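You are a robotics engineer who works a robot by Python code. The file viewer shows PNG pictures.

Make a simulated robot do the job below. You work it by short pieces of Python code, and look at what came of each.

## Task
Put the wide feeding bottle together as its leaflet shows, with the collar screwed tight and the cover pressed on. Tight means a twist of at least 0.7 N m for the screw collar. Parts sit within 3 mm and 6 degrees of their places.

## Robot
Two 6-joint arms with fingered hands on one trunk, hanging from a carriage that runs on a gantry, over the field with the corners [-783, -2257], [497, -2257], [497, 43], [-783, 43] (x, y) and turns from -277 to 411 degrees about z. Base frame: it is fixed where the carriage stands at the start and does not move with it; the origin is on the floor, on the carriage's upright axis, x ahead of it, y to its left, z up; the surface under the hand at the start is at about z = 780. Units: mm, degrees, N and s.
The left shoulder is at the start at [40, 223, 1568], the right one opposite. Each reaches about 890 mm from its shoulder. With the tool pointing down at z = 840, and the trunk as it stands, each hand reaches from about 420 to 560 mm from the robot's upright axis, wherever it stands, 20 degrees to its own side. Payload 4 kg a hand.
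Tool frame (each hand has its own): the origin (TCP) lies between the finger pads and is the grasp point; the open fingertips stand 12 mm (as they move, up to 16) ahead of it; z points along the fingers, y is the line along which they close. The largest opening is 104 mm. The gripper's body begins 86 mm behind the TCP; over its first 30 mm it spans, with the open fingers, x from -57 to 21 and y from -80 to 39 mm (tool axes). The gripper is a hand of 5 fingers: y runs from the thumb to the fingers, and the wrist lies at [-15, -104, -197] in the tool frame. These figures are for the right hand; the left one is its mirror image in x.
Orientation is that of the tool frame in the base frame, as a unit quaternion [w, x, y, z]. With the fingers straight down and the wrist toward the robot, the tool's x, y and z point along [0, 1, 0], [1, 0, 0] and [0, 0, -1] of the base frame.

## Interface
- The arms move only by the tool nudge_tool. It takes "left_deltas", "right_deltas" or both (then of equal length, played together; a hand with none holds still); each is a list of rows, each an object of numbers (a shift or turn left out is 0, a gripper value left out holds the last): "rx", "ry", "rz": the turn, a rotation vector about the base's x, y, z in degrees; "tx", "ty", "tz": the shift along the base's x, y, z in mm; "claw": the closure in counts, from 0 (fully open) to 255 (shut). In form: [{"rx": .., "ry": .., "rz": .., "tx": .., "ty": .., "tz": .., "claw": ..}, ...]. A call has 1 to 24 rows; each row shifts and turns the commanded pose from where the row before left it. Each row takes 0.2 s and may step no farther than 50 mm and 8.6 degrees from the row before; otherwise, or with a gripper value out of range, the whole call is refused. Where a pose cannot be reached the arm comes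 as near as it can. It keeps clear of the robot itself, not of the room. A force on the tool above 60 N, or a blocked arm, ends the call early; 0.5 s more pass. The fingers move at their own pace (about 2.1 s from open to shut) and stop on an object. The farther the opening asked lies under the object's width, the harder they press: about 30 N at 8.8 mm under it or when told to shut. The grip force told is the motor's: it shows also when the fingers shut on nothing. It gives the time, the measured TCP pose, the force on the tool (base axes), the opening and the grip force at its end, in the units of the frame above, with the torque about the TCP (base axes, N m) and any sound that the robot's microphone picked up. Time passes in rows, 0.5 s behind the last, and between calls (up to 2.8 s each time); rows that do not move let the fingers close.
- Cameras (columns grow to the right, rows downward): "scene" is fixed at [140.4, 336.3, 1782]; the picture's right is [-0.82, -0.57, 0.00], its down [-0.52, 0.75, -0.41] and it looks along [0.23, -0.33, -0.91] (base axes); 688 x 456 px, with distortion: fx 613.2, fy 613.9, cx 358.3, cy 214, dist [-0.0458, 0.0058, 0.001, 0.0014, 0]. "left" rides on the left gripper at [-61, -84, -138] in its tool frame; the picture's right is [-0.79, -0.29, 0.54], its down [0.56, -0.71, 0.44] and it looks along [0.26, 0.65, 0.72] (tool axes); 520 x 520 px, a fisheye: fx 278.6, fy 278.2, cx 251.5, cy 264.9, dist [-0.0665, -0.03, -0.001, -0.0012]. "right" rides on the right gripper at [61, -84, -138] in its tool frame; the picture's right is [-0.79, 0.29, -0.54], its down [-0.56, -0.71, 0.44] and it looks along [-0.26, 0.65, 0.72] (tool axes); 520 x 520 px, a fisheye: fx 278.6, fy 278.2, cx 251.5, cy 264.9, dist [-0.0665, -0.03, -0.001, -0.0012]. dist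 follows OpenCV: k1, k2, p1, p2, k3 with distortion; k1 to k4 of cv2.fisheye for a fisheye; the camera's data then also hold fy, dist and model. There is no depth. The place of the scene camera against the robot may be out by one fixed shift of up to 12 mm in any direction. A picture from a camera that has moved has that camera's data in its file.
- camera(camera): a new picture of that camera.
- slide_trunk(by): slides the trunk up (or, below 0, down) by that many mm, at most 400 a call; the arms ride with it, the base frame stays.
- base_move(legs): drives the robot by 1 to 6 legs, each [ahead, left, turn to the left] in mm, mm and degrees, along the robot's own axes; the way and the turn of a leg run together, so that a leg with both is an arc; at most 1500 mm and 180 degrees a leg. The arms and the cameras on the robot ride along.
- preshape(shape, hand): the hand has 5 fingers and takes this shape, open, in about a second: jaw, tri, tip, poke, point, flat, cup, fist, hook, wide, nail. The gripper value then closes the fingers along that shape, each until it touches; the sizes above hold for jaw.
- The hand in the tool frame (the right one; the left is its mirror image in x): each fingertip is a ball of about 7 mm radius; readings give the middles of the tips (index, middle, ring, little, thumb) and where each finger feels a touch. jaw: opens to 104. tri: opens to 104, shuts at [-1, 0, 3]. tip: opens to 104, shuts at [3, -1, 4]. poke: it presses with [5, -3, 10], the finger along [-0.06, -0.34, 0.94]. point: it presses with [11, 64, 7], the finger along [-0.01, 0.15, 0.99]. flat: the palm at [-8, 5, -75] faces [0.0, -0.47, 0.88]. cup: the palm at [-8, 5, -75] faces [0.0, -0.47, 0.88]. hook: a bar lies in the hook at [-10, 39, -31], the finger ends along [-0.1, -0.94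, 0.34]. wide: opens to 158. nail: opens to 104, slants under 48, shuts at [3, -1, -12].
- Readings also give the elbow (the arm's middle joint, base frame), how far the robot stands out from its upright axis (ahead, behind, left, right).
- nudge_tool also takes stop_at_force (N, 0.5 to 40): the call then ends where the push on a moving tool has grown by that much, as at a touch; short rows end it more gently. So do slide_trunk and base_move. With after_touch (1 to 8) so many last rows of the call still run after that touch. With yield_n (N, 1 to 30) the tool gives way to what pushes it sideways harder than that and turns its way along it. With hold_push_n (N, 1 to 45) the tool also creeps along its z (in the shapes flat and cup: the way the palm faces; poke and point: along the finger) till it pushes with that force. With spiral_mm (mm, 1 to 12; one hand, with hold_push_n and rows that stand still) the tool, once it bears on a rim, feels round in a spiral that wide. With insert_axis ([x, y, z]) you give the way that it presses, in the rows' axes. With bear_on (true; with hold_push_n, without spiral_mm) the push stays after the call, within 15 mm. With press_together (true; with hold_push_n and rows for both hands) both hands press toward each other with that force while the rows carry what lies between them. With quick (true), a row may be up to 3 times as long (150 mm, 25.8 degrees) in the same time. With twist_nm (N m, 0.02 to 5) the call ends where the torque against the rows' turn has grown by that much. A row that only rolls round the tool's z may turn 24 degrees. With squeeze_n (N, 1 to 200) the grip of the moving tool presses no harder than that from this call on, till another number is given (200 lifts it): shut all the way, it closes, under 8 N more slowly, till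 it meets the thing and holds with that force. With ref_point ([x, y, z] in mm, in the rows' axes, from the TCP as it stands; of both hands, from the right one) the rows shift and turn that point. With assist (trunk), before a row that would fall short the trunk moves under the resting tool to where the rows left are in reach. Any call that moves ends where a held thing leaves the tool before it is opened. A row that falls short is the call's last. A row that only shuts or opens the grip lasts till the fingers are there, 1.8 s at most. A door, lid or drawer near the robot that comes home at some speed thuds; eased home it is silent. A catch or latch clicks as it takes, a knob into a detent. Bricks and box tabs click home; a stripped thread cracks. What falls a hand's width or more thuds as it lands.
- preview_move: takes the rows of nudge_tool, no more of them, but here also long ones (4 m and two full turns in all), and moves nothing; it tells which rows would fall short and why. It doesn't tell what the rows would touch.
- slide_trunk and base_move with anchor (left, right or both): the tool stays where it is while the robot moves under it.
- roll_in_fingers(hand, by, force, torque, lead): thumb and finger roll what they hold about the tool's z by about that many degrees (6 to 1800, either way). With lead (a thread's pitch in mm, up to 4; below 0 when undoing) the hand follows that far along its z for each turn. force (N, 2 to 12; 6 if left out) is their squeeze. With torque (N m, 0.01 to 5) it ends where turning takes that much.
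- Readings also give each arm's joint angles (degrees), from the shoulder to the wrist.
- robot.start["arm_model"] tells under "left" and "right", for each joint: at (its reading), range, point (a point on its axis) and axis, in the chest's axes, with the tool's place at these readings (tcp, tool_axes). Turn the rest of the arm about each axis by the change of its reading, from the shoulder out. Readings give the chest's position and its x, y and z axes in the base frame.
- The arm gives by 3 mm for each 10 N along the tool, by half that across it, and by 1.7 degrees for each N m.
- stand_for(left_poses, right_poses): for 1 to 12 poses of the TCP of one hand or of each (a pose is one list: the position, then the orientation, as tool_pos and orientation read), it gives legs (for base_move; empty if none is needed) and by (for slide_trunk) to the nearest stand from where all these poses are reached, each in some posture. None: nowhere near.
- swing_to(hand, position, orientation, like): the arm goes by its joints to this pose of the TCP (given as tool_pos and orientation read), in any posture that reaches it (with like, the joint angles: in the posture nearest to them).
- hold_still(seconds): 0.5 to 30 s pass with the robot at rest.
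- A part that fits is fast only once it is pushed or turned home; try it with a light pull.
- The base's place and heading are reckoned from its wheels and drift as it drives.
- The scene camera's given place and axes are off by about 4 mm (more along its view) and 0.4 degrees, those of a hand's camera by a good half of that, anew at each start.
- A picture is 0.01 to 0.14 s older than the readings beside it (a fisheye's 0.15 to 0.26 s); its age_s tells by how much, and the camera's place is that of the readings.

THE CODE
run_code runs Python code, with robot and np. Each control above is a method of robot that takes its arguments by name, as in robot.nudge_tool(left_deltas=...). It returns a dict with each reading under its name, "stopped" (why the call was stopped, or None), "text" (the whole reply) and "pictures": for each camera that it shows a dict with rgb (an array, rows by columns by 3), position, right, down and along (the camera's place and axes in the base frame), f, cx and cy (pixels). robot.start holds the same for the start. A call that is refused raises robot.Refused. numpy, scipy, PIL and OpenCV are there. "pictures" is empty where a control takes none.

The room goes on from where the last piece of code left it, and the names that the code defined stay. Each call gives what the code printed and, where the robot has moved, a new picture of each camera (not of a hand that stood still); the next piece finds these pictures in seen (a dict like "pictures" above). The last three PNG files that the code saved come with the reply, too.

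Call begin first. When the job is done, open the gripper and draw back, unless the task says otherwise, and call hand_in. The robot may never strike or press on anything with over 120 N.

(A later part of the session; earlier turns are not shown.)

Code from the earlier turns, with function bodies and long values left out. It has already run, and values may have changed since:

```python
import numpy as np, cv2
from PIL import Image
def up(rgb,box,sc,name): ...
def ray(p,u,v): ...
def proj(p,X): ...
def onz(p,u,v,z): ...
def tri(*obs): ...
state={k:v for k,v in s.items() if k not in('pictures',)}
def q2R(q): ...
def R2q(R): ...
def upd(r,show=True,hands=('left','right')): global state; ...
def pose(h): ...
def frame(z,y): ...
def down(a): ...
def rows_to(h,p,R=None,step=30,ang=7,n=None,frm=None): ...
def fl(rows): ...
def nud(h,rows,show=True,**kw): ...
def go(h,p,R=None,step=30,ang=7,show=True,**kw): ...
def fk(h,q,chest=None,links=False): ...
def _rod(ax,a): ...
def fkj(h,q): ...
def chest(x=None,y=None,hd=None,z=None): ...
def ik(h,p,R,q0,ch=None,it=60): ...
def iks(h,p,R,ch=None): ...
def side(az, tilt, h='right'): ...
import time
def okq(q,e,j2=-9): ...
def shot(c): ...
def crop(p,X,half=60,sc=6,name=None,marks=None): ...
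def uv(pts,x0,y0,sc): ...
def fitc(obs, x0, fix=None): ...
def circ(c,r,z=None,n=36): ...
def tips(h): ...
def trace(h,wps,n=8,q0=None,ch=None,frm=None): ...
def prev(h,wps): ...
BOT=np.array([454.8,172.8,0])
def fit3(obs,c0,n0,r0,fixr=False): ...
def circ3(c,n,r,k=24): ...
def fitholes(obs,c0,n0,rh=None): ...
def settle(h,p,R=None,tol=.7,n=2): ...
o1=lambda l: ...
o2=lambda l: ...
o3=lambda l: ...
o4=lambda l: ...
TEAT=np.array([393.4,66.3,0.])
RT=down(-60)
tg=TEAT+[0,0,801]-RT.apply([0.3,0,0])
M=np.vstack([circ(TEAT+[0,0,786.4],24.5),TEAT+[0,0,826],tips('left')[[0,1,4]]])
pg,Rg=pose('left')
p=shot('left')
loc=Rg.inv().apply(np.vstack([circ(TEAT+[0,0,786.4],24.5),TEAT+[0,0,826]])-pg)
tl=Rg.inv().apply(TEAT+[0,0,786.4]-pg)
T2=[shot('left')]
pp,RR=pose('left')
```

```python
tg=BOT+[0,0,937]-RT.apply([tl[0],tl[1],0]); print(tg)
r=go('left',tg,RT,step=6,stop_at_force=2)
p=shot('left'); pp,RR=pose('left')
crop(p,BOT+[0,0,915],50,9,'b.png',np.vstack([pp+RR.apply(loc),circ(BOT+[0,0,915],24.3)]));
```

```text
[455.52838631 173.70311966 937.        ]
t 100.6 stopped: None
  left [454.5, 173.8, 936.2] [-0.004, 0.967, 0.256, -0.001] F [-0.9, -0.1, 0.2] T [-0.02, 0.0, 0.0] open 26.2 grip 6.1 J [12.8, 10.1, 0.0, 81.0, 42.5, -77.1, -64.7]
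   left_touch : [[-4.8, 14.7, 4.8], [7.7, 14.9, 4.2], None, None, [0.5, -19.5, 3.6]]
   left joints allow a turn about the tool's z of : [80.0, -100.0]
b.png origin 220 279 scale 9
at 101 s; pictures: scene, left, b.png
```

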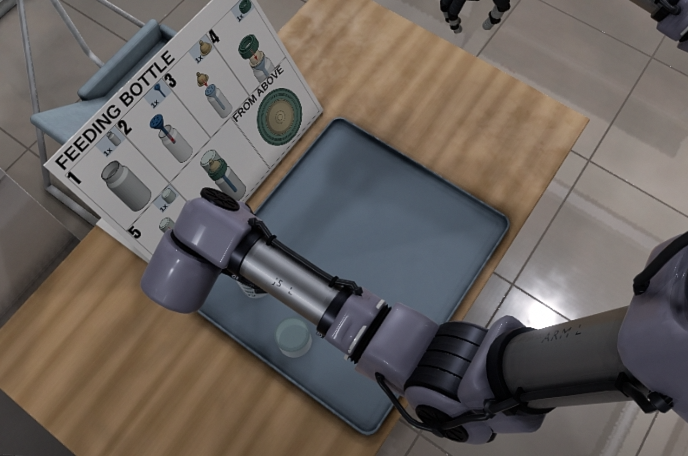

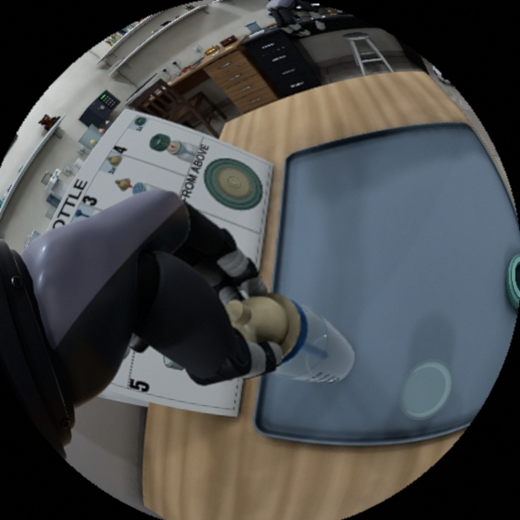

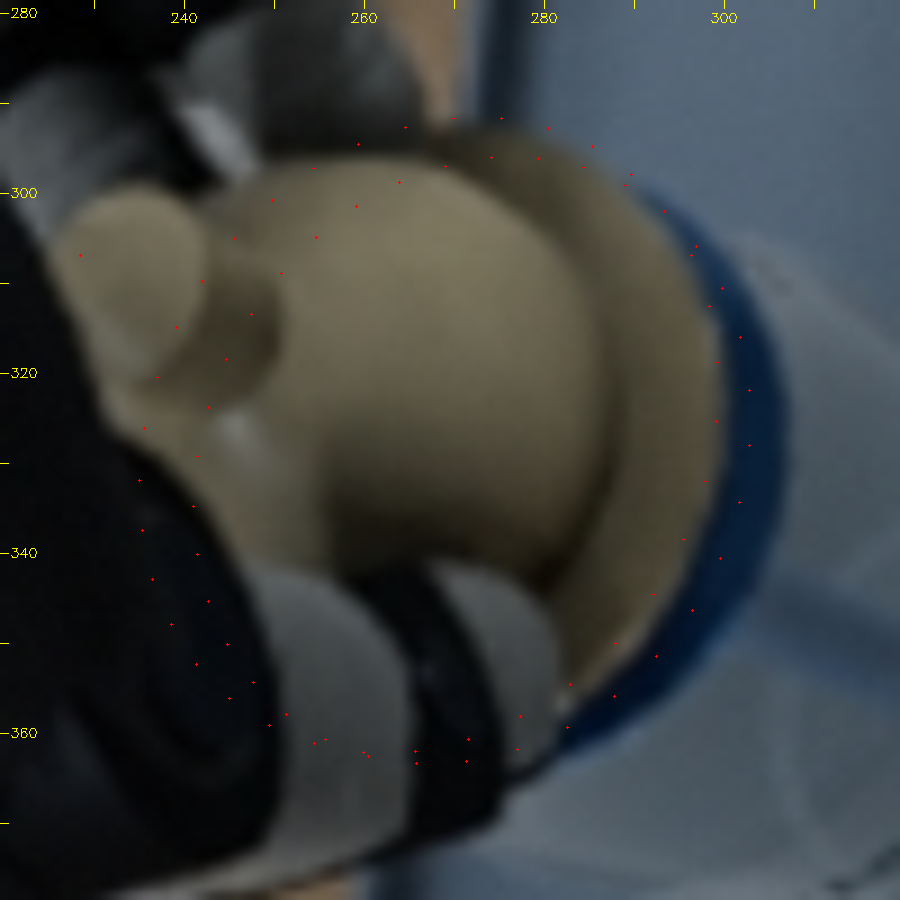

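```python
r=nud('left',[dict(tz=-1)]*10,stop_at_force=1.5)
p=shot('left'); pp,RR=pose('left')
crop(p,BOT+[0,0,915],50,9,'b.png');
r=go('right',[420,-140,930],down(60),step=30)
p2=shot('right'); crop(p2,BOT+[0,0,915],30,14,'a.png');
```

```text
t 103.0 stopped: stopped in row 9 (left hand): the force on the tool changed by as much as was asked; the commanded pose now lies on the row's line, as far along as the tool got
  left [456.4, 173.1, 929.7] [-0.004, 0.967, 0.256, 0.0] F [-0.2, 0.3, 0.0] T [0.04, 0.04, -0.02] open 26.2 grip 5.5 J [13.1, 9.8, 0.0, 79.5, 42.4, -76.2, -65.6]
   left_touch : [[-5.0, 15.2, 4.9], [7.7, 15.1, 4.6], None, None, [-0.2, -19.1, 4.0]]
   left joints allow a turn about the tool's z of : [70.0, -100.0]
   stopped in row 9 (left hand) : the force on the tool changed by as much as was asked; the commanded pose now lies on the row's line, as far along as the tool got
b.png origin 216 278 scale 9
t 104.6 stopped: None
  right [409.1, -194.3, 942.7] [-0.002, 0.315, 0.949, -0.001] F [-0.5, 0.1, -0.8] T [-0.01, 0.02, -0.03] open 34.3 grip 0.0 J [2.3, -11.6, 0.0, 94.3, 18.5, -75.2, -56.2]
   left_touch : [[-5.2, 15.2, 4.4], [8.5, 14.0, 4.1], None, None, [-0.5, -18.7, 3.9]]
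   right hand out of reach, approached as far as the arm can : row 6 (row 6: the arm would meet the robot's body; short by 3.0 mm and 0.0 degrees)
   right joints allow a turn about the tool's z of : [0.0, -120.0]
a.png origin 177 54 scale 14
at 105 s; pictures: scene, right, left, b.png, a.png
```

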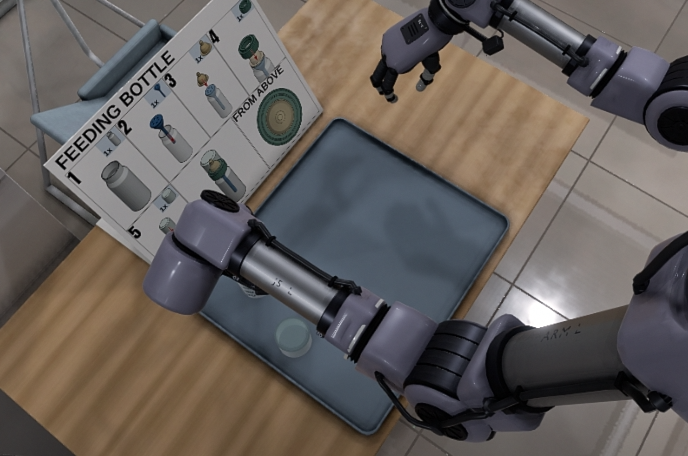

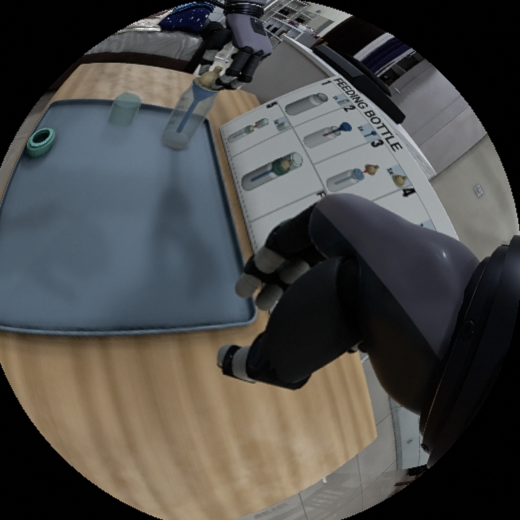

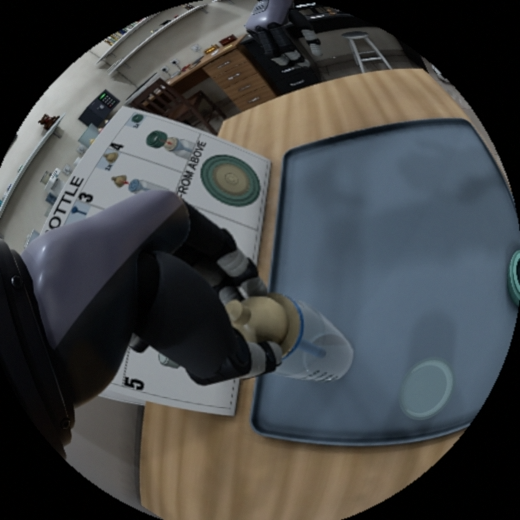

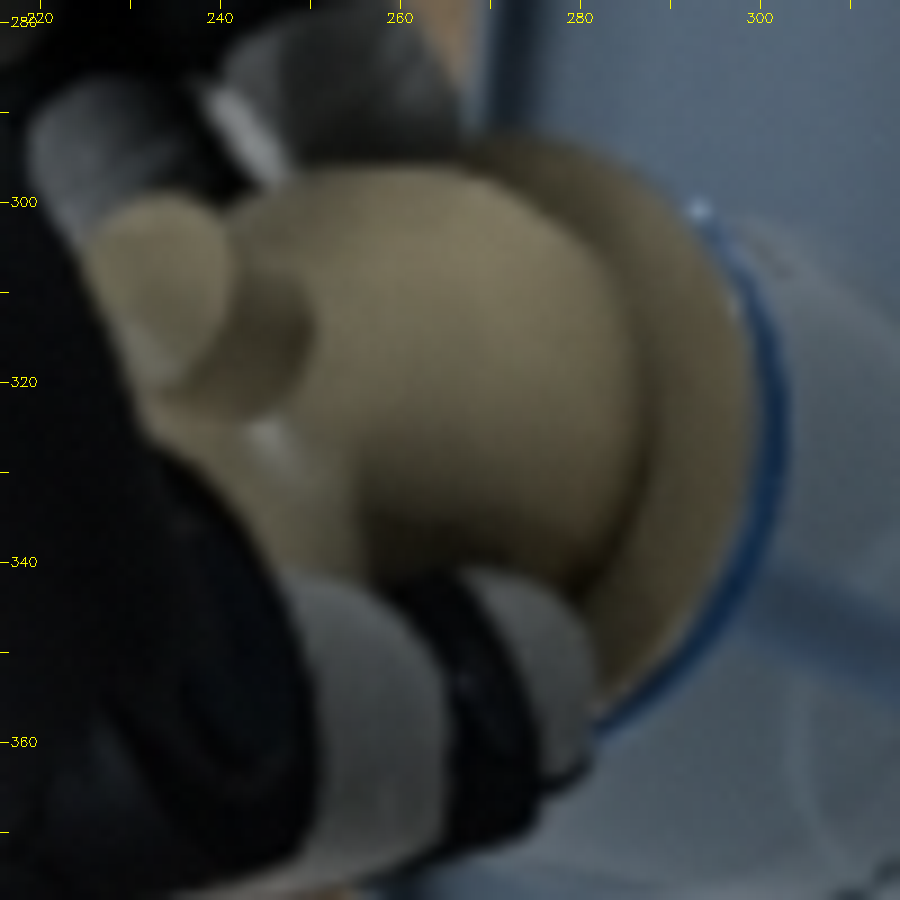

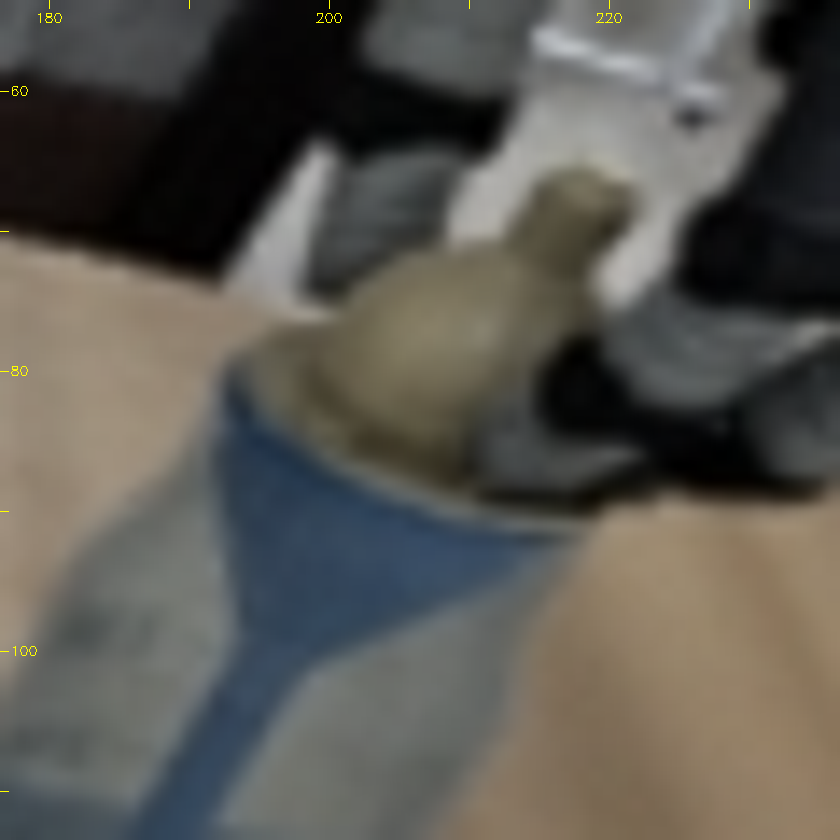

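```python
r=nud('left',[dict(tz=2),dict(tx=-1.0,ty=0.3)])
r=nud('left',[dict(tz=-0.7)]*6,stop_at_force=1.5)
p=shot('left'); crop(p,BOT+[0,0,915],50,9,'b.png');
p2=shot('right'); crop(p2,BOT+[0,0,915],30,14,'a.png');
```

```text
t 105.4 stopped: None
  left [454.6, 173.0, 932.1] [-0.004, 0.967, 0.256, 0.0] F [0.3, 0.4, -0.4] T [0.0, -0.01, -0.01] open 26.2 grip 5.6 J [12.9, 10.0, 0.0, 80.0, 42.5, -76.4, -65.3]
   left_touch : [[-5.6, 15.1, 4.3], [7.2, 15.5, 3.4], None, None, [1.0, -19.4, 3.9]]
   left joints allow a turn about the tool's z of : [70.0, -100.0]
t 107.2 stopped: stopped in row 6 (left hand): the force on the tool changed by as much as was asked; the commanded pose now lies on the row's line, as far along as the tool got
  left [454.4, 173.3, 930.2] [-0.004, 0.967, 0.256, 0.0] F [-0.3, 0.5, 1.1] T [0.0, -0.01, 0.03] open 27.2 grip 6.0 J [13.0, 9.9, 0.0, 79.5, 42.5, -76.1, -65.6]
   left_touch : [[-5.2, 15.1, 5.1], [8.5, 15.4, 4.1], None, None, [0.3, -19.2, 3.6]]
   left joints allow a turn about the tool's z of : [70.0, -100.0]
   stopped in row 6 (left hand) : the force on the tool changed by as much as was asked; the commanded pose now lies on the row's line, as far along as the tool got
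b.png origin 215 276 scale 9
a.png origin 177 54 scale 14
at 107 s; pictures: scene, b.png, a.png
```

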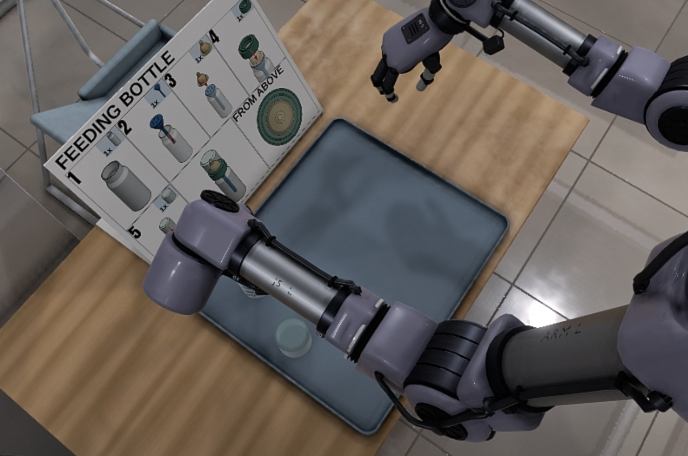

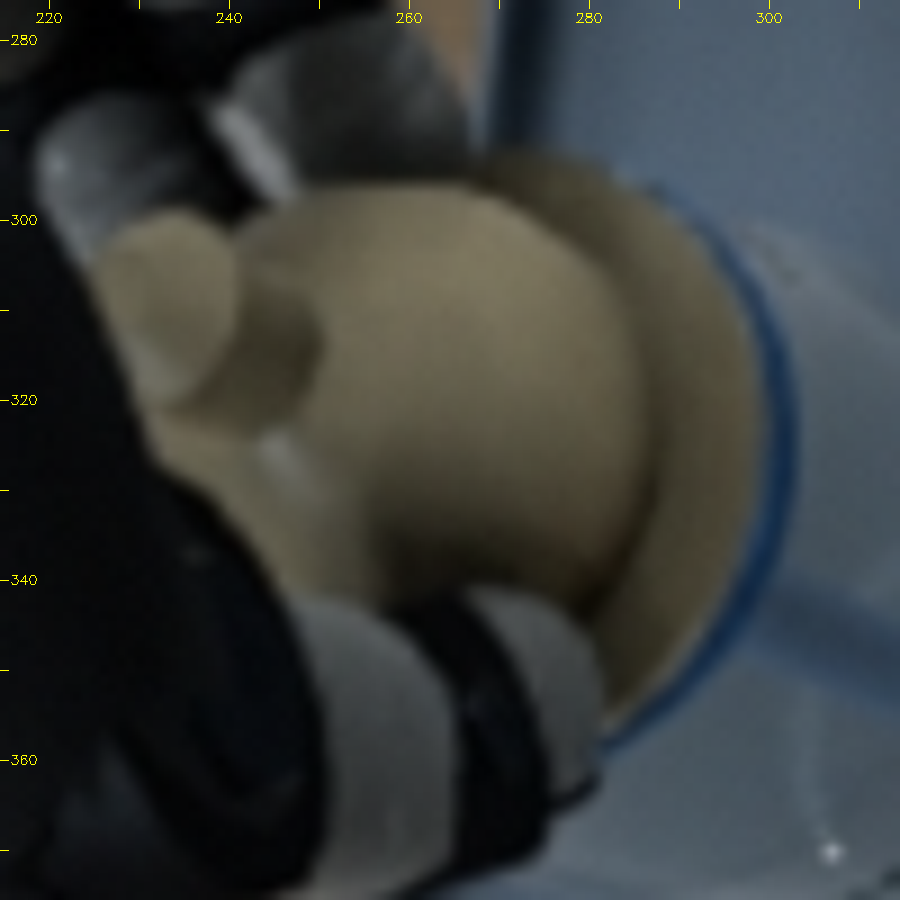

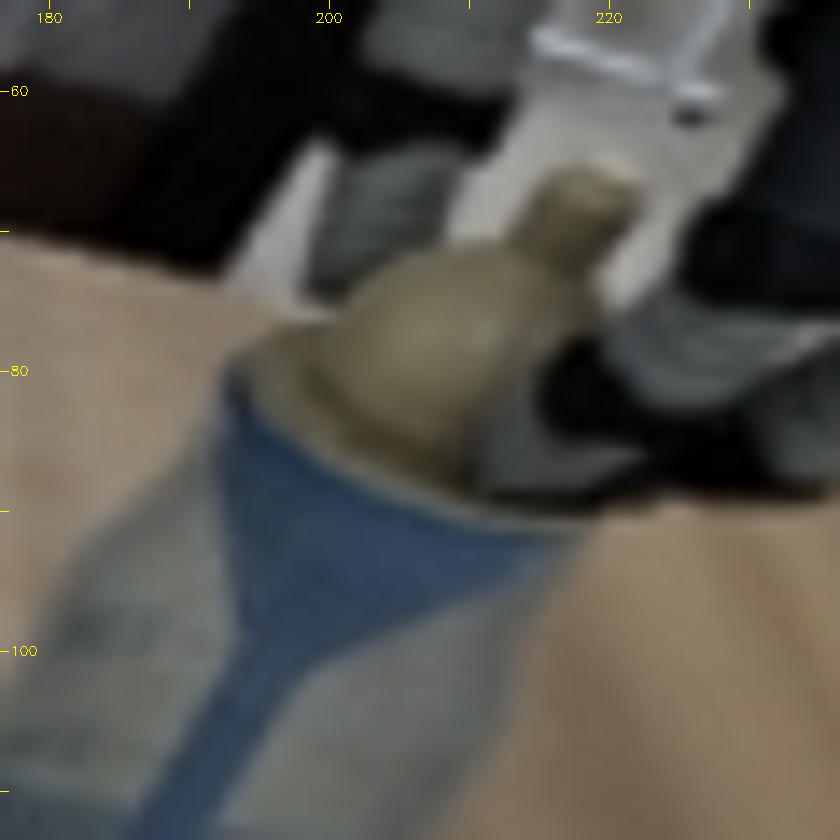

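```python
r=nud('left',[dict(tz=2),dict(tx=-1.5,ty=0.2),{}])
r=nud('left',[dict(tz=-0.7)]*6,stop_at_force=1.5)
p=shot('left'); crop(p,BOT+[0,0,915],50,9,'b.png');
p2=shot('right'); crop(p2,BOT+[0,0,915],30,14,'a.png');
```

```text
t 107.9 stopped: None
  left [453.1, 173.8, 932.6] [-0.004, 0.967, 0.256, 0.0] F [0.3, -0.3, -0.9] T [-0.02, -0.02, 0.01] open 27.2 grip 5.9 J [12.5, 10.0, 0.0, 80.5, 42.5, -76.5, -65.2]
   left_touch : [[-5.0, 15.4, 5.1], [8.0, 15.0, 4.3], None, None, [0.3, -18.8, 4.7]]
   left joints allow a turn about the tool's z of : [80.0, -100.0]
t 109.4 stopped: stopped in row 5 (left hand): the force on the tool changed by as much as was asked; the commanded pose now lies on the row's line, as far along as the tool got
  left [452.5, 173.4, 930.2] [-0.004, 0.967, 0.256, 0.0] F [0.4, 0.4, 0.1] T [0.01, 0.05, 0.03] open 27.2 grip 6.1 J [12.6, 10.0, 0.0, 80.0, 42.6, -76.2, -65.5]
   left_touch : [[-4.5, 14.9, 5.4], [7.7, 15.9, 3.6], None, None, [0.0, -18.6, 3.9]]
   left joints allow a turn about the tool's z of : [70.0, -100.0]
   stopped in row 5 (left hand) : the force on the tool changed by as much as was asked; the commanded pose now lies on the row's line, as far along as the tool got
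b.png origin 214 276 scale 9
a.png origin 177 53 scale 14
at 109 s; pictures: scene, b.png, a.png
```

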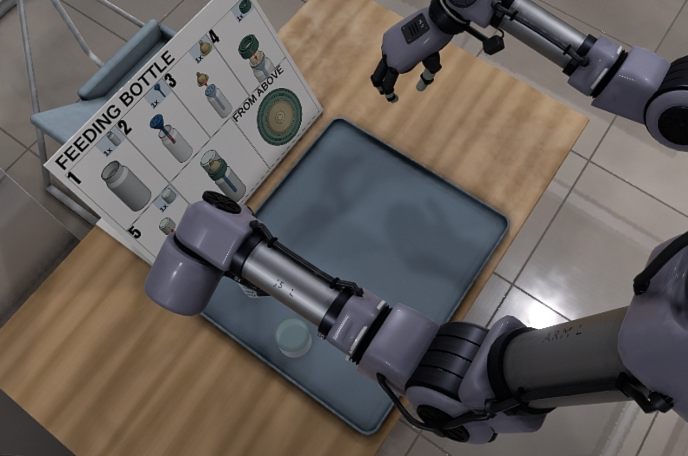

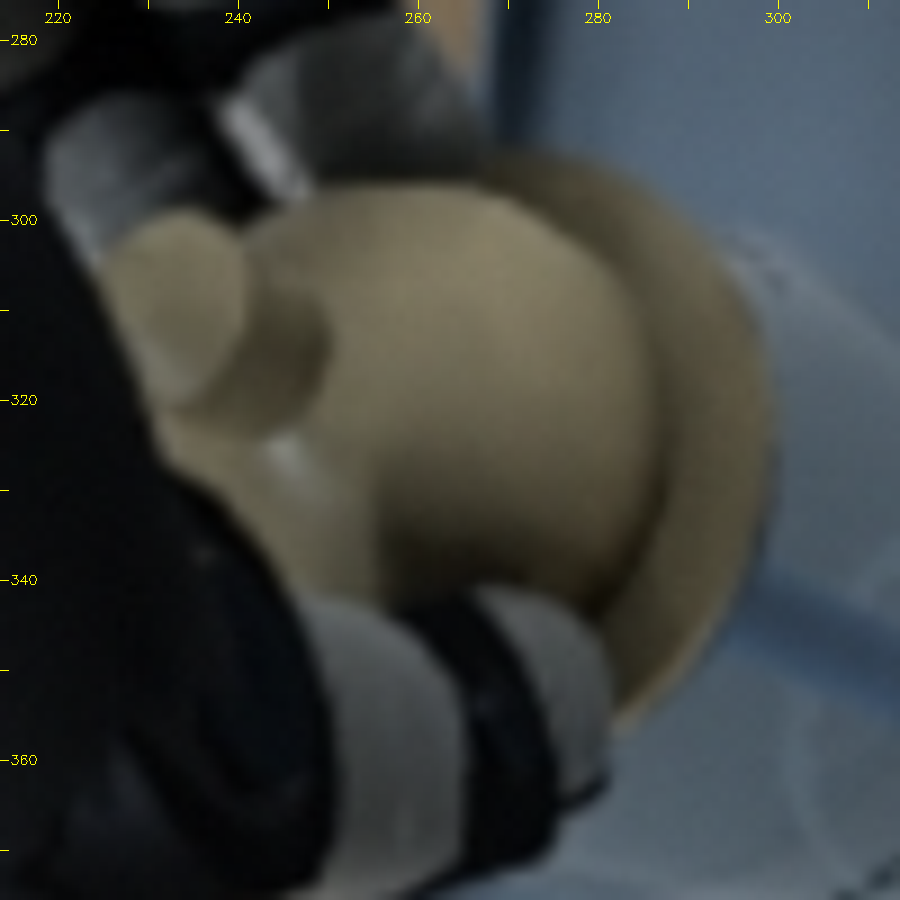

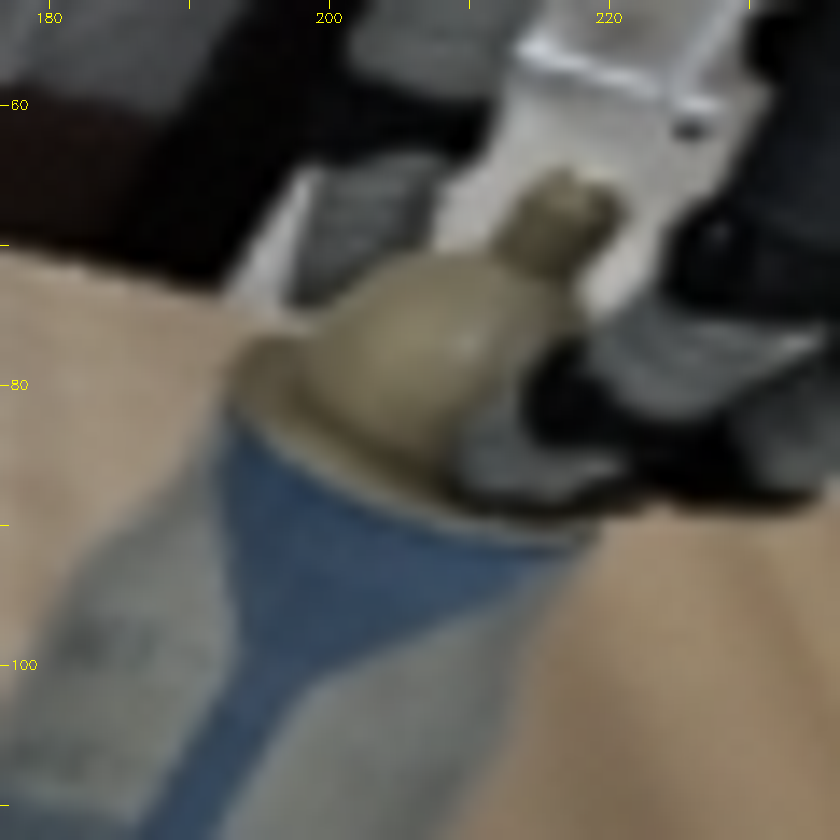

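```python
r=nud('left',[dict(claw=170)],show=False)
r=nud('left',[dict(claw=110),{}],show=False)
r=nud('left',[dict(tz=10)]*5)
C=[shot('left')]
r=go('left',[410,270,975],down(-15)); C.append(shot('left'))
r=go('left',[510,250,975],down(-75)); C.append(shot('left'))
ims=[crop(p,BOT+[0,0,915],45,6) for p in C]
Image.fromarray(np.hstack(ims)).save('a.png')
```

```text
t 113.5 stopped: None
  left [451.7, 173.9, 979.7] [-0.003, 0.967, 0.256, -0.003] F [0.7, 0.1, -0.1] T [-0.03, -0.05, 0.02] open 56.5 grip 0.1 J [11.8, 11.4, 0.0, 89.9, 42.9, -83.0, -59.0]
   left joints allow a turn about the tool's z of : [80.0, -90.0]
t 115.4 stopped: None
  left [412.1, 267.4, 974.4] [0.002, 0.793, 0.609, -0.001] F [-0.3, 0.0, -0.2] T [0.03, -0.03, 0.0] open 56.7 grip 0.0 J [-5.7, 20.1, 0.0, 102.6, 27.8, -59.8, -12.4]
   left joints allow a turn about the tool's z of : [110.0, -160.0]
t 117.7 stopped: None
  left [508.0, 252.2, 976.5] [0.002, 0.991, 0.133, 0.003] F [0.1, -0.3, 0.3] T [-0.04, -0.01, -0.01] open 56.7 grip 0.2 J [31.6, 17.8, 0.0, 57.5, 52.1, -86.8, -85.5]
   left joints allow a turn about the tool's z of : [20.0, -210.0]
at 118 s; pictures: scene, left, a.png
```

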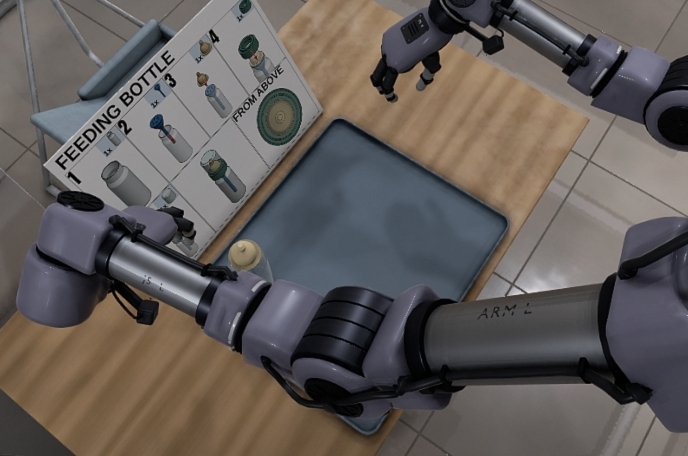

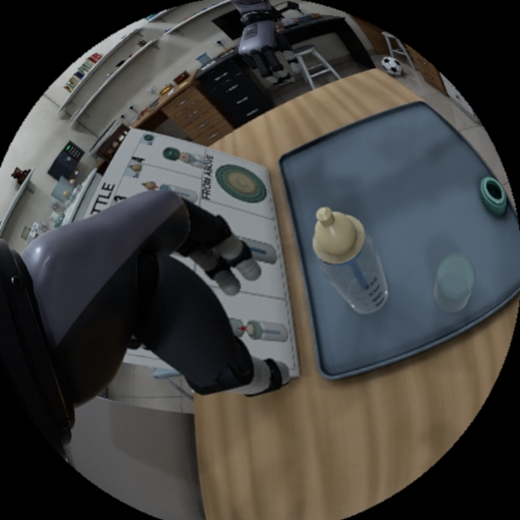

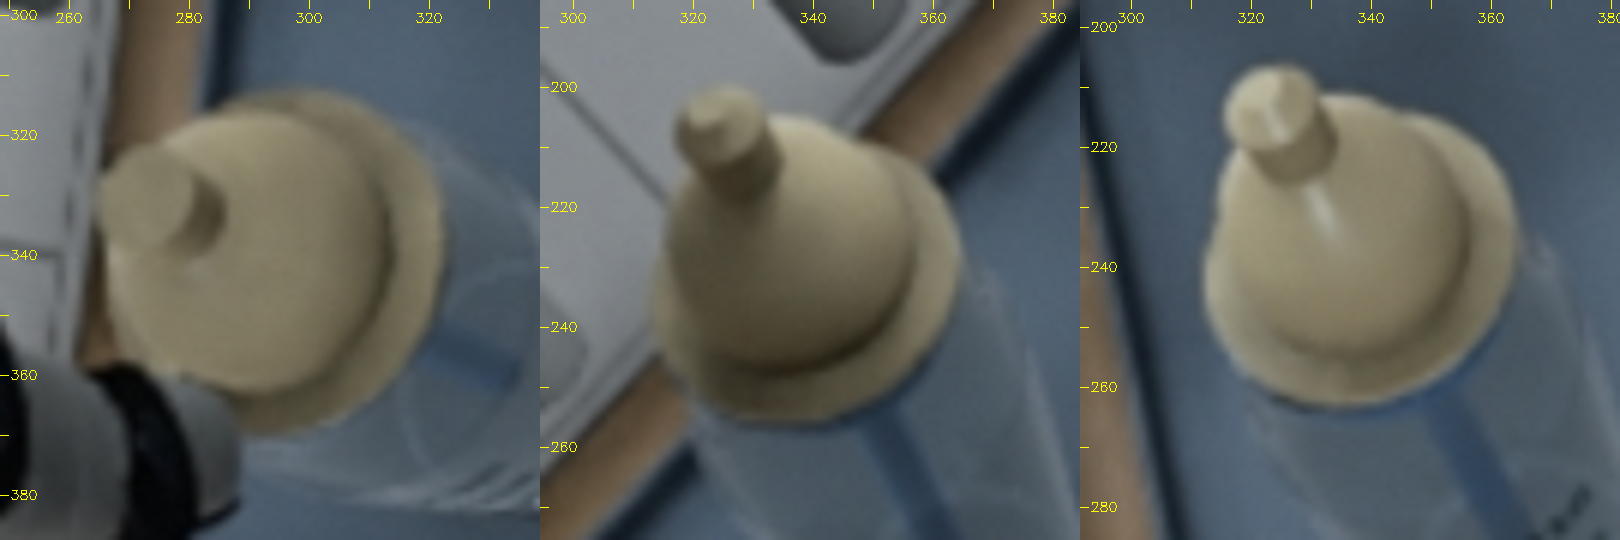

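```python
r=go('left',[500,252,1020],down(-70),show=False)
r=go('left',[390,190,1020],down(-45),show=False)
r=go('right',[380,-350,1030],down(35),show=False)
r=upd(robot.base_move(legs=[[-200,40,0]]),False); print(state['chest position'],state['robot x, y, heading'])
COL=np.array([193,126,800.])
K=[]
r=go('left',[160,230,880],down(-15)); K.append(shot('left'))
r=go('left',[250,210,870],down(-80)); K.append(shot('left'))
r=go('left',[195,150,880],down(-50)); K.append(shot('left'))
for p,n in zip(K,'abc'): crop(p,COL,50,9,n+'.png')
```

```text
[-243.4, -41.1, 1500.8] [-247.5, -40.6, 0.5]
t 125.2 stopped: None
  left [161.0, 229.3, 881.3] [-0.001, 0.794, 0.607, -0.002] F [0.1, -0.5, -0.2] T [-0.06, 0.04, 0.03] open 56.7 grip 0.1 J [-10.2, 4.0, 0.0, 93.4, 16.5, -47.9, -20.9]
   left joints allow a turn about the tool's z of : [150.0, -70.0]
t 127.6 stopped: None
  left [248.3, 210.2, 869.7] [0.003, 0.996, 0.087, 0.003] F [-0.6, -0.3, -0.8] T [0.04, -0.04, 0.0] open 56.7 grip 0.2 J [25.9, 8.4, 0.0, 49.7, 46.3, -76.3, -95.8]
   left joints allow a turn about the tool's z of : [10.0, -140.0]
t 129.1 stopped: None
  left [192.6, 151.2, 879.1] [0.002, 0.939, 0.345, -0.002] F [0.1, 0.1, -0.5] T [0.0, -0.02, 0.02] open 56.7 grip 0.1 J [1.9, 0.5, 0.0, 84.5, 31.5, -64.5, -58.3]
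   left joints allow a turn about the tool's z of : [110.0, -50.0]
a.png origin 308 191 scale 9
b.png origin 282 188 scale 9
c.png origin 264 268 scale 9
at 129 s; pictures: scene, right, left, a.png, b.png, c.png
```

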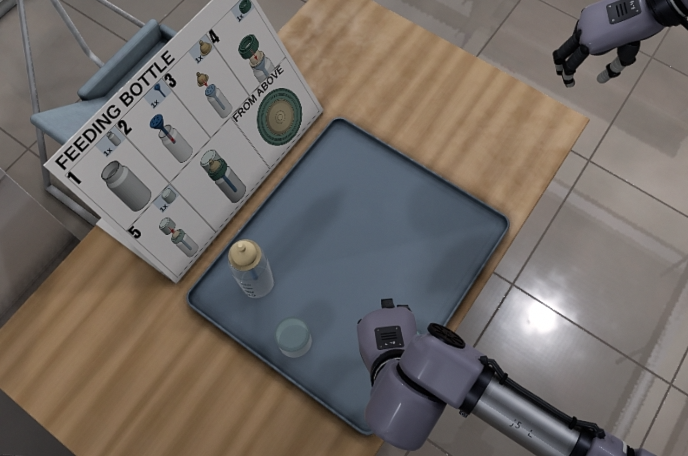

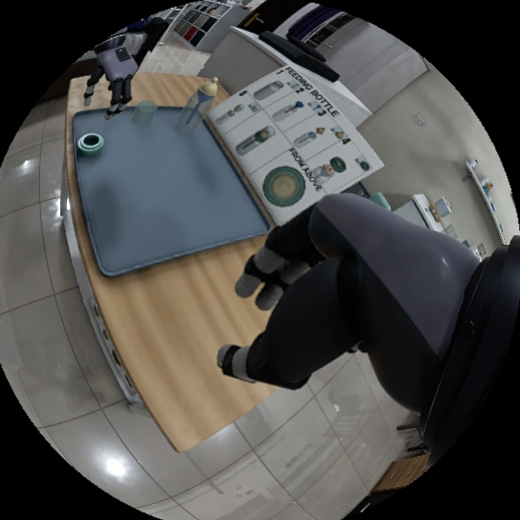

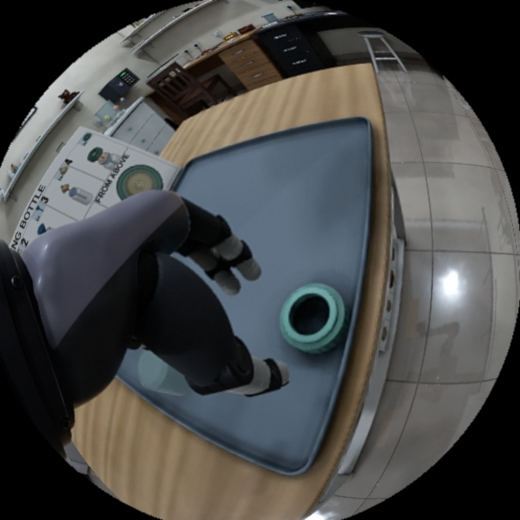

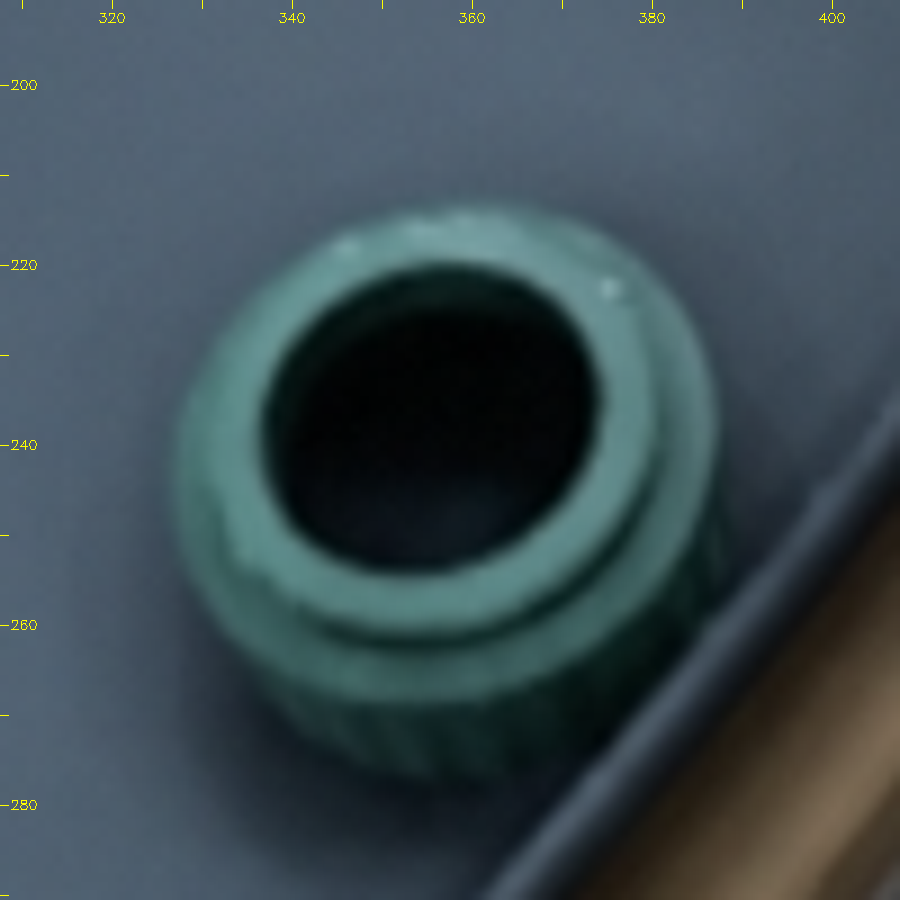

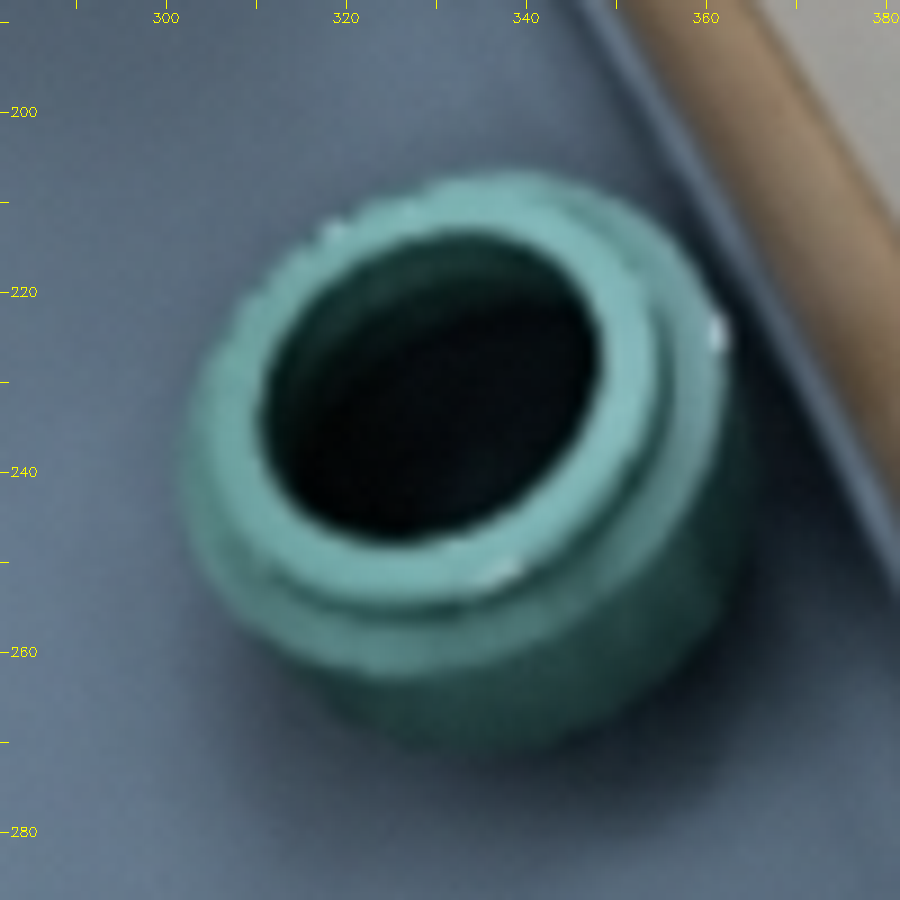

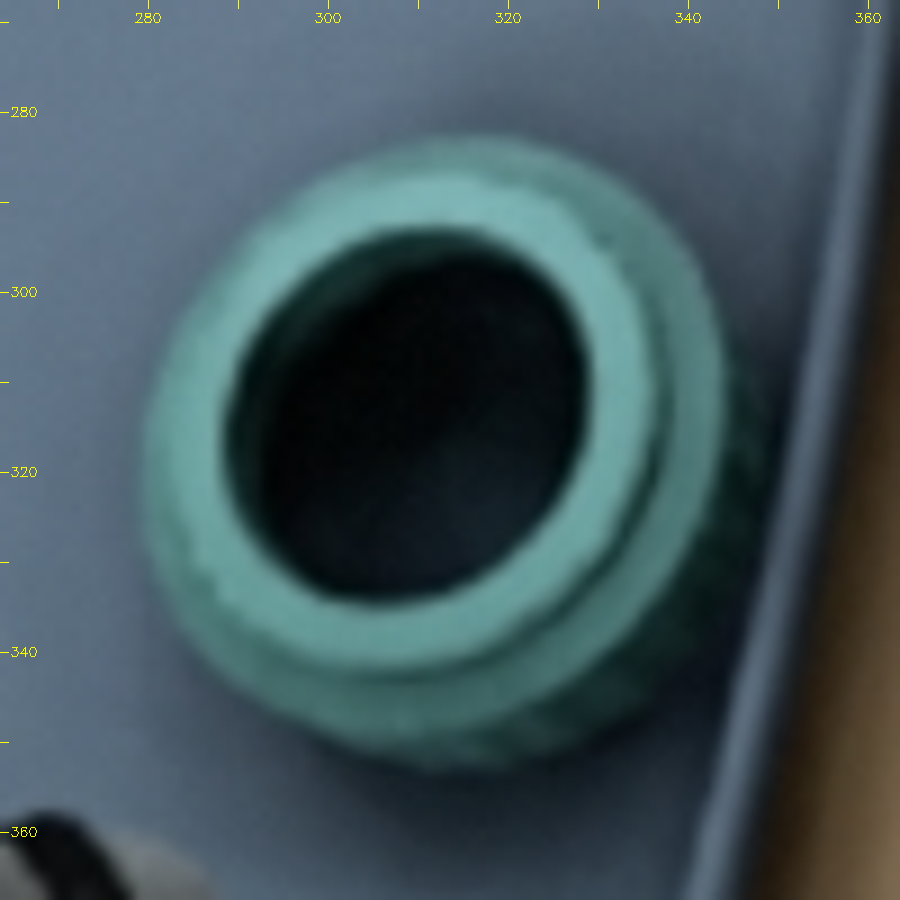

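```python
k0=lambda l:(K[0],uv(l,308,191,9)); k1=lambda l:(K[1],uv(l,282,188,9)); k2=lambda l:(K[2],uv(l,264,268,9))
hole=[k0([(262,435),(320,318),(450,260),(560,302),(602,400),(545,515),(410,575),(300,530)]),k1([(257,420),(320,295),(460,230),(560,263),(603,350),(540,480),(395,547),(295,510)]),k2([(222,440),(285,295),(430,226),(545,275),(591,395),(530,535),(380,604),(270,555)])]
print('hole',fitc(hole,[193,126,815,19]))
step=[k0([(655,410),(600,545),(500,615),(410,630),(320,610)]),k1([(655,360),(600,490),(490,575),(390,596),(290,572)]),k2([(652,395),(600,555),(490,645),(380,668),(470,175),(580,225)])]
print('step',fitc(step,[193,126,815,25]))
sh=[k0([(172,480),(230,640),(400,702),(560,660),(690,530),(718,420),(660,275),(520,205)]),k1([(180,470),(240,615),(390,678),(560,620),(690,490),(728,350),(660,225)]),k2([(142,490),(210,670),(380,740),(560,685),(690,530),(725,390),(660,220),(490,135)])]
print('shoulder',fitc(sh,[193,126,810,31]))
c=fitc(sh,[193,126,810,31])[0]
bt=[k0([(300,730),(400,772),(500,775)]),k1([(350,718),(480,755),(600,728),(710,630)]),k2([(470,772),(580,742),(680,660)])]
print('bottom',fitc(bt,[193,126,785,31],{0:c[0],1:c[1],3:c[3]}))
print('tray rim',tri((K[0],*uv([(700,650)],308,191,9)[0])) if 0 else [onz(K[0],*u,798).round(0) for u in uv([(700,650),(520,870)],308,191,9)],[onz(K[2],*u,798).round(0) for u in uv([(815,400),(740,740)],264,268,9)])
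```

```text
hole (array([191.9, 126.4, 813.8,  18.3]), 1.04)
step (array([191.5, 126.2, 813.4,  24. ]), 0.88)
shoulder (array([191.5, 127.1, 810. ,  29.4]), 0.98)
bottom (array([191.5, 127.1, 791.8,  29.4]), 1.11)
tray rim [array([158., 126., 798.]), array([158., 155., 798.])] [array([158., 116., 798.]), array([158., 148., 798.])]
at 129 s; pictures: none, as the robot has not moved
```

```python
COL=np.array([191.7,126.6,0.])
t0=time.time(); res=[]
for cz in (1400,1440,1480):
  for bx in (-20,10):
    for hd in (5,9,13,17):
        ch=chest(bx,35,hd,cz); rr=[]
        for az in (90,105,120):
          for tl_ in (15,30):
            q,e=ik('right',BOT+[0,0,852],side(az,tl_),[10,0,0,60,90,-40,-40],ch,30)
            if e<1 and q[3]>20: rr.append((round(q[1]),az,tl_,round(q[3])))
        l2=[]
        for a in range(-150,1,10):
            q,e=ik('left',BOT+[0,0,912],down(a),[10,10,0,70,-140,60,a+180],ch,25)
            if okq(q,e,-10) and q[5]>0: l2.append(a)
        print(cz,bx,hd,sorted(rr)[::-1][:3],(l2[0],l2[-1]) if l2 else None)
```

```text
1400 -20 5 [(-12, 105, 15, 52), (-14, 120, 30, 53), (-15, 90, 15, 65)] (-120, -30)
1400 -20 9 [(-6, 120, 15, 29), (-9, 105, 15, 58), (-11, 120, 30, 59)] (-130, -40)
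1400 -20 13 [(-4, 120, 15, 43), (-6, 105, 15, 63), (-8, 120, 30, 65)] (-120, -40)
1400 -20 17 [(-1, 120, 15, 51), (-3, 105, 15, 67), (-5, 120, 30, 70)] (-100, -60)
1400 10 5 [(-10, 120, 15, 40), (-13, 105, 15, 61), (-16, 120, 30, 63)] (-110, -30)
1400 10 9 [(-8, 120, 15, 49), (-10, 105, 15, 66), (-13, 120, 30, 68)] (-110, -40)
1400 10 13 [(-5, 120, 15, 55), (-8, 105, 15, 70), (-10, 120, 30, 72)] (-120, -40)
1400 10 17 [(-2, 120, 15, 60), (-5, 105, 15, 73), (-7, 120, 30, 76)] (-110, -50)
1440 -20 5 [(-12, 120, 30, 21), (-12, 90, 15, 46), (-15, 105, 30, 54)] (-140, -30)
1440 -20 9 [(-6, 105, 15, 28), (-9, 120, 30, 40), (-10, 90, 15, 52)] (-130, -30)
1440 -20 13 [(-4, 105, 15, 41), (-7, 120, 30, 49), (-7, 90, 15, 56)] (-120, -40)
1440 -20 17 [(-2, 105, 15, 48), (-4, 120, 30, 55), (-5, 90, 15, 61)] (-110, -50)
1440 10 5 [(-10, 105, 15, 39), (-13, 90, 15, 55), (-14, 120, 30, 46)] (-130, -30)
1440 10 9 [(-8, 105, 15, 47), (-11, 120, 30, 53), (-11, 90, 15, 60)] (-130, -30)
1440 10 13 [(-6, 105, 15, 53), (-8, 120, 30, 59), (-9, 90, 15, 63)] (-120, -40)
1440 10 17 [(-1, 120, 15, 36), (-3, 105, 15, 58), (-5, 120, 30, 64)] (-110, -50)
1480 -20 5 [(-16, 90, 30, 48)] (-130, -30)
1480 -20 9 [(-10, 105, 30, 38), (-14, 90, 30, 53)] (-120, -30)
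1480 -20 13 [(-8, 105, 30, 46), (-12, 90, 30, 58)] (-110, -30)
1480 -20 17 [(-2, 90, 15, 25), (-5, 105, 30, 52), (-10, 90, 30, 62)] (-100, -40)
1480 10 5 [(-14, 105, 30, 44), (-17, 90, 30, 56)] (-130, -30)
1480 10 9 [(-7, 90, 15, 21), (-12, 105, 30, 50), (-15, 90, 30, 60)] (-130, -30)
1480 10 13 [(-6, 120, 30, 35), (-6, 90, 15, 36), (-9, 105, 30, 56)] (-120, -30)
1480 10 17 [(-4, 120, 30, 45), (-4, 90, 15, 43), (-7, 105, 30, 60)] (-120, -40)
at 129 s; pictures: none, as the robot has not moved
```

```python
r=go('left',[150,220,1060],down(-60),show=False)
print(iks('left',[150,200,1050],down(-85)))
qf=[q for q in iks('left',[150,200,1050],down(-85)) if q[5]>0][0]
r=upd(robot.swing_to(hand='left',position=[150,200,1050],orientation=R2q(down(-85)),like=[float(x) for x in qf]),hands=('left',))
trace('left',[(COL+[0,0,880],down(-90)),(COL+[0,0,802],down(-90))],n=4)
```

```text
[array([   3.5,   16.9,    0. ,  113.2,   56. , -103.5,  -65.3]), array([   5.2,   27.8,    0. ,   91.8, -115.3,   92.2,   98.3])]
t 136.7 stopped: None
  left [150.5, 199.0, 1049.7] [0.0, 0.999, 0.045, 0.0] F [-0.1, -0.4, -0.2] T [0.03, 0.03, 0.01] open 56.8 grip 0.0 J [5.2, 27.9, 0.0, 91.6, -115.1, 92.1, 98.3]
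    left 2 [   8.2   17.2   76.3 -125.9   87.3   85.5] 0
    left 4 [  15.3    9.7   52.9 -132.2   77.    71.7] 0
    left 2 [  19.     8.7   39.4 -131.2   70.3   64.3] 0
    left 4 [  27.7    7.5   15.7 -127.5   60.3   51.7] 0
at 137 s; pictures: scene, left
```

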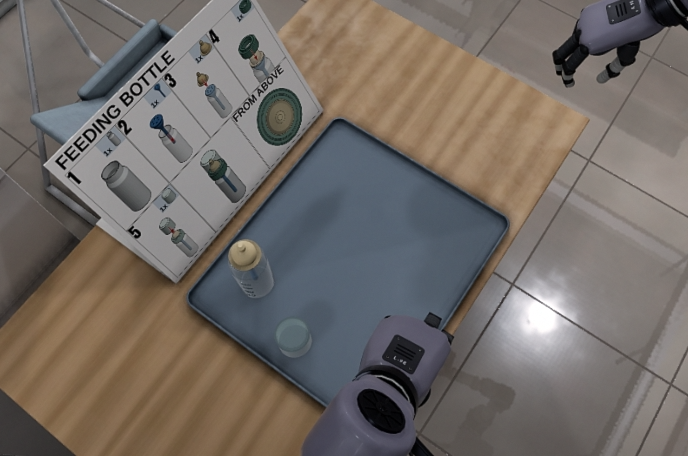

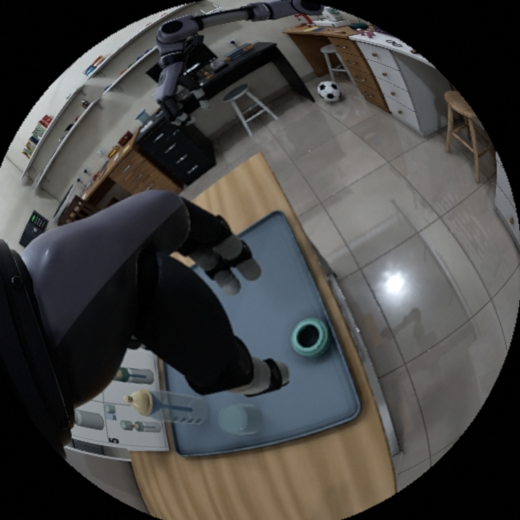

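```python
r=upd(robot.slide_trunk(by=-61),False); print(state['chest position'])
RC=down(-90)
r=nud('left',[dict(claw=55)],show=False)
r=go('left',COL+[0,0,880],RC,step=20); K.append(shot('left'))
r=go('left',COL+[0,0,840],RC,step=10); K.append(shot('left'))
M=np.vstack([circ(COL+[0,0,814],18.3),circ(COL+[0,0,808],29.5)])
crop(K[-2],COL+[0,0,800],50,9,'a.png',M); crop(K[-1],COL+[0,0,800],50,9,'b.png',M);
```

```text
[-243.8, -42.4, 1439.0]
t 140.8 stopped: None
  left [191.7, 127.9, 880.3] [-0.002, 1.0, -0.004, -0.001] F [-0.4, 0.0, -0.4] T [-0.03, -0.01, 0.03] open 82.5 grip 0.0 J [13.0, 11.3, 0.0, 67.5, -132.0, 85.9, 80.4]
   left joints allow a turn about the tool's z of : [60.0, -70.0]
t 142.4 stopped: None
  left [191.1, 126.6, 838.7] [0.0, 1.0, 0.001, -0.001] F [-0.2, -0.1, -0.1] T [-0.03, 0.02, -0.01] open 82.5 grip 0.0 J [14.2, 10.1, 0.0, 58.2, -132.4, 79.9, 75.0]
   left joints allow a turn about the tool's z of : [60.0, -70.0]
a.png origin 254 295 scale 9
b.png origin 233 287 scale 9
at 142 s; pictures: scene, right, left, a.png, b.png
```

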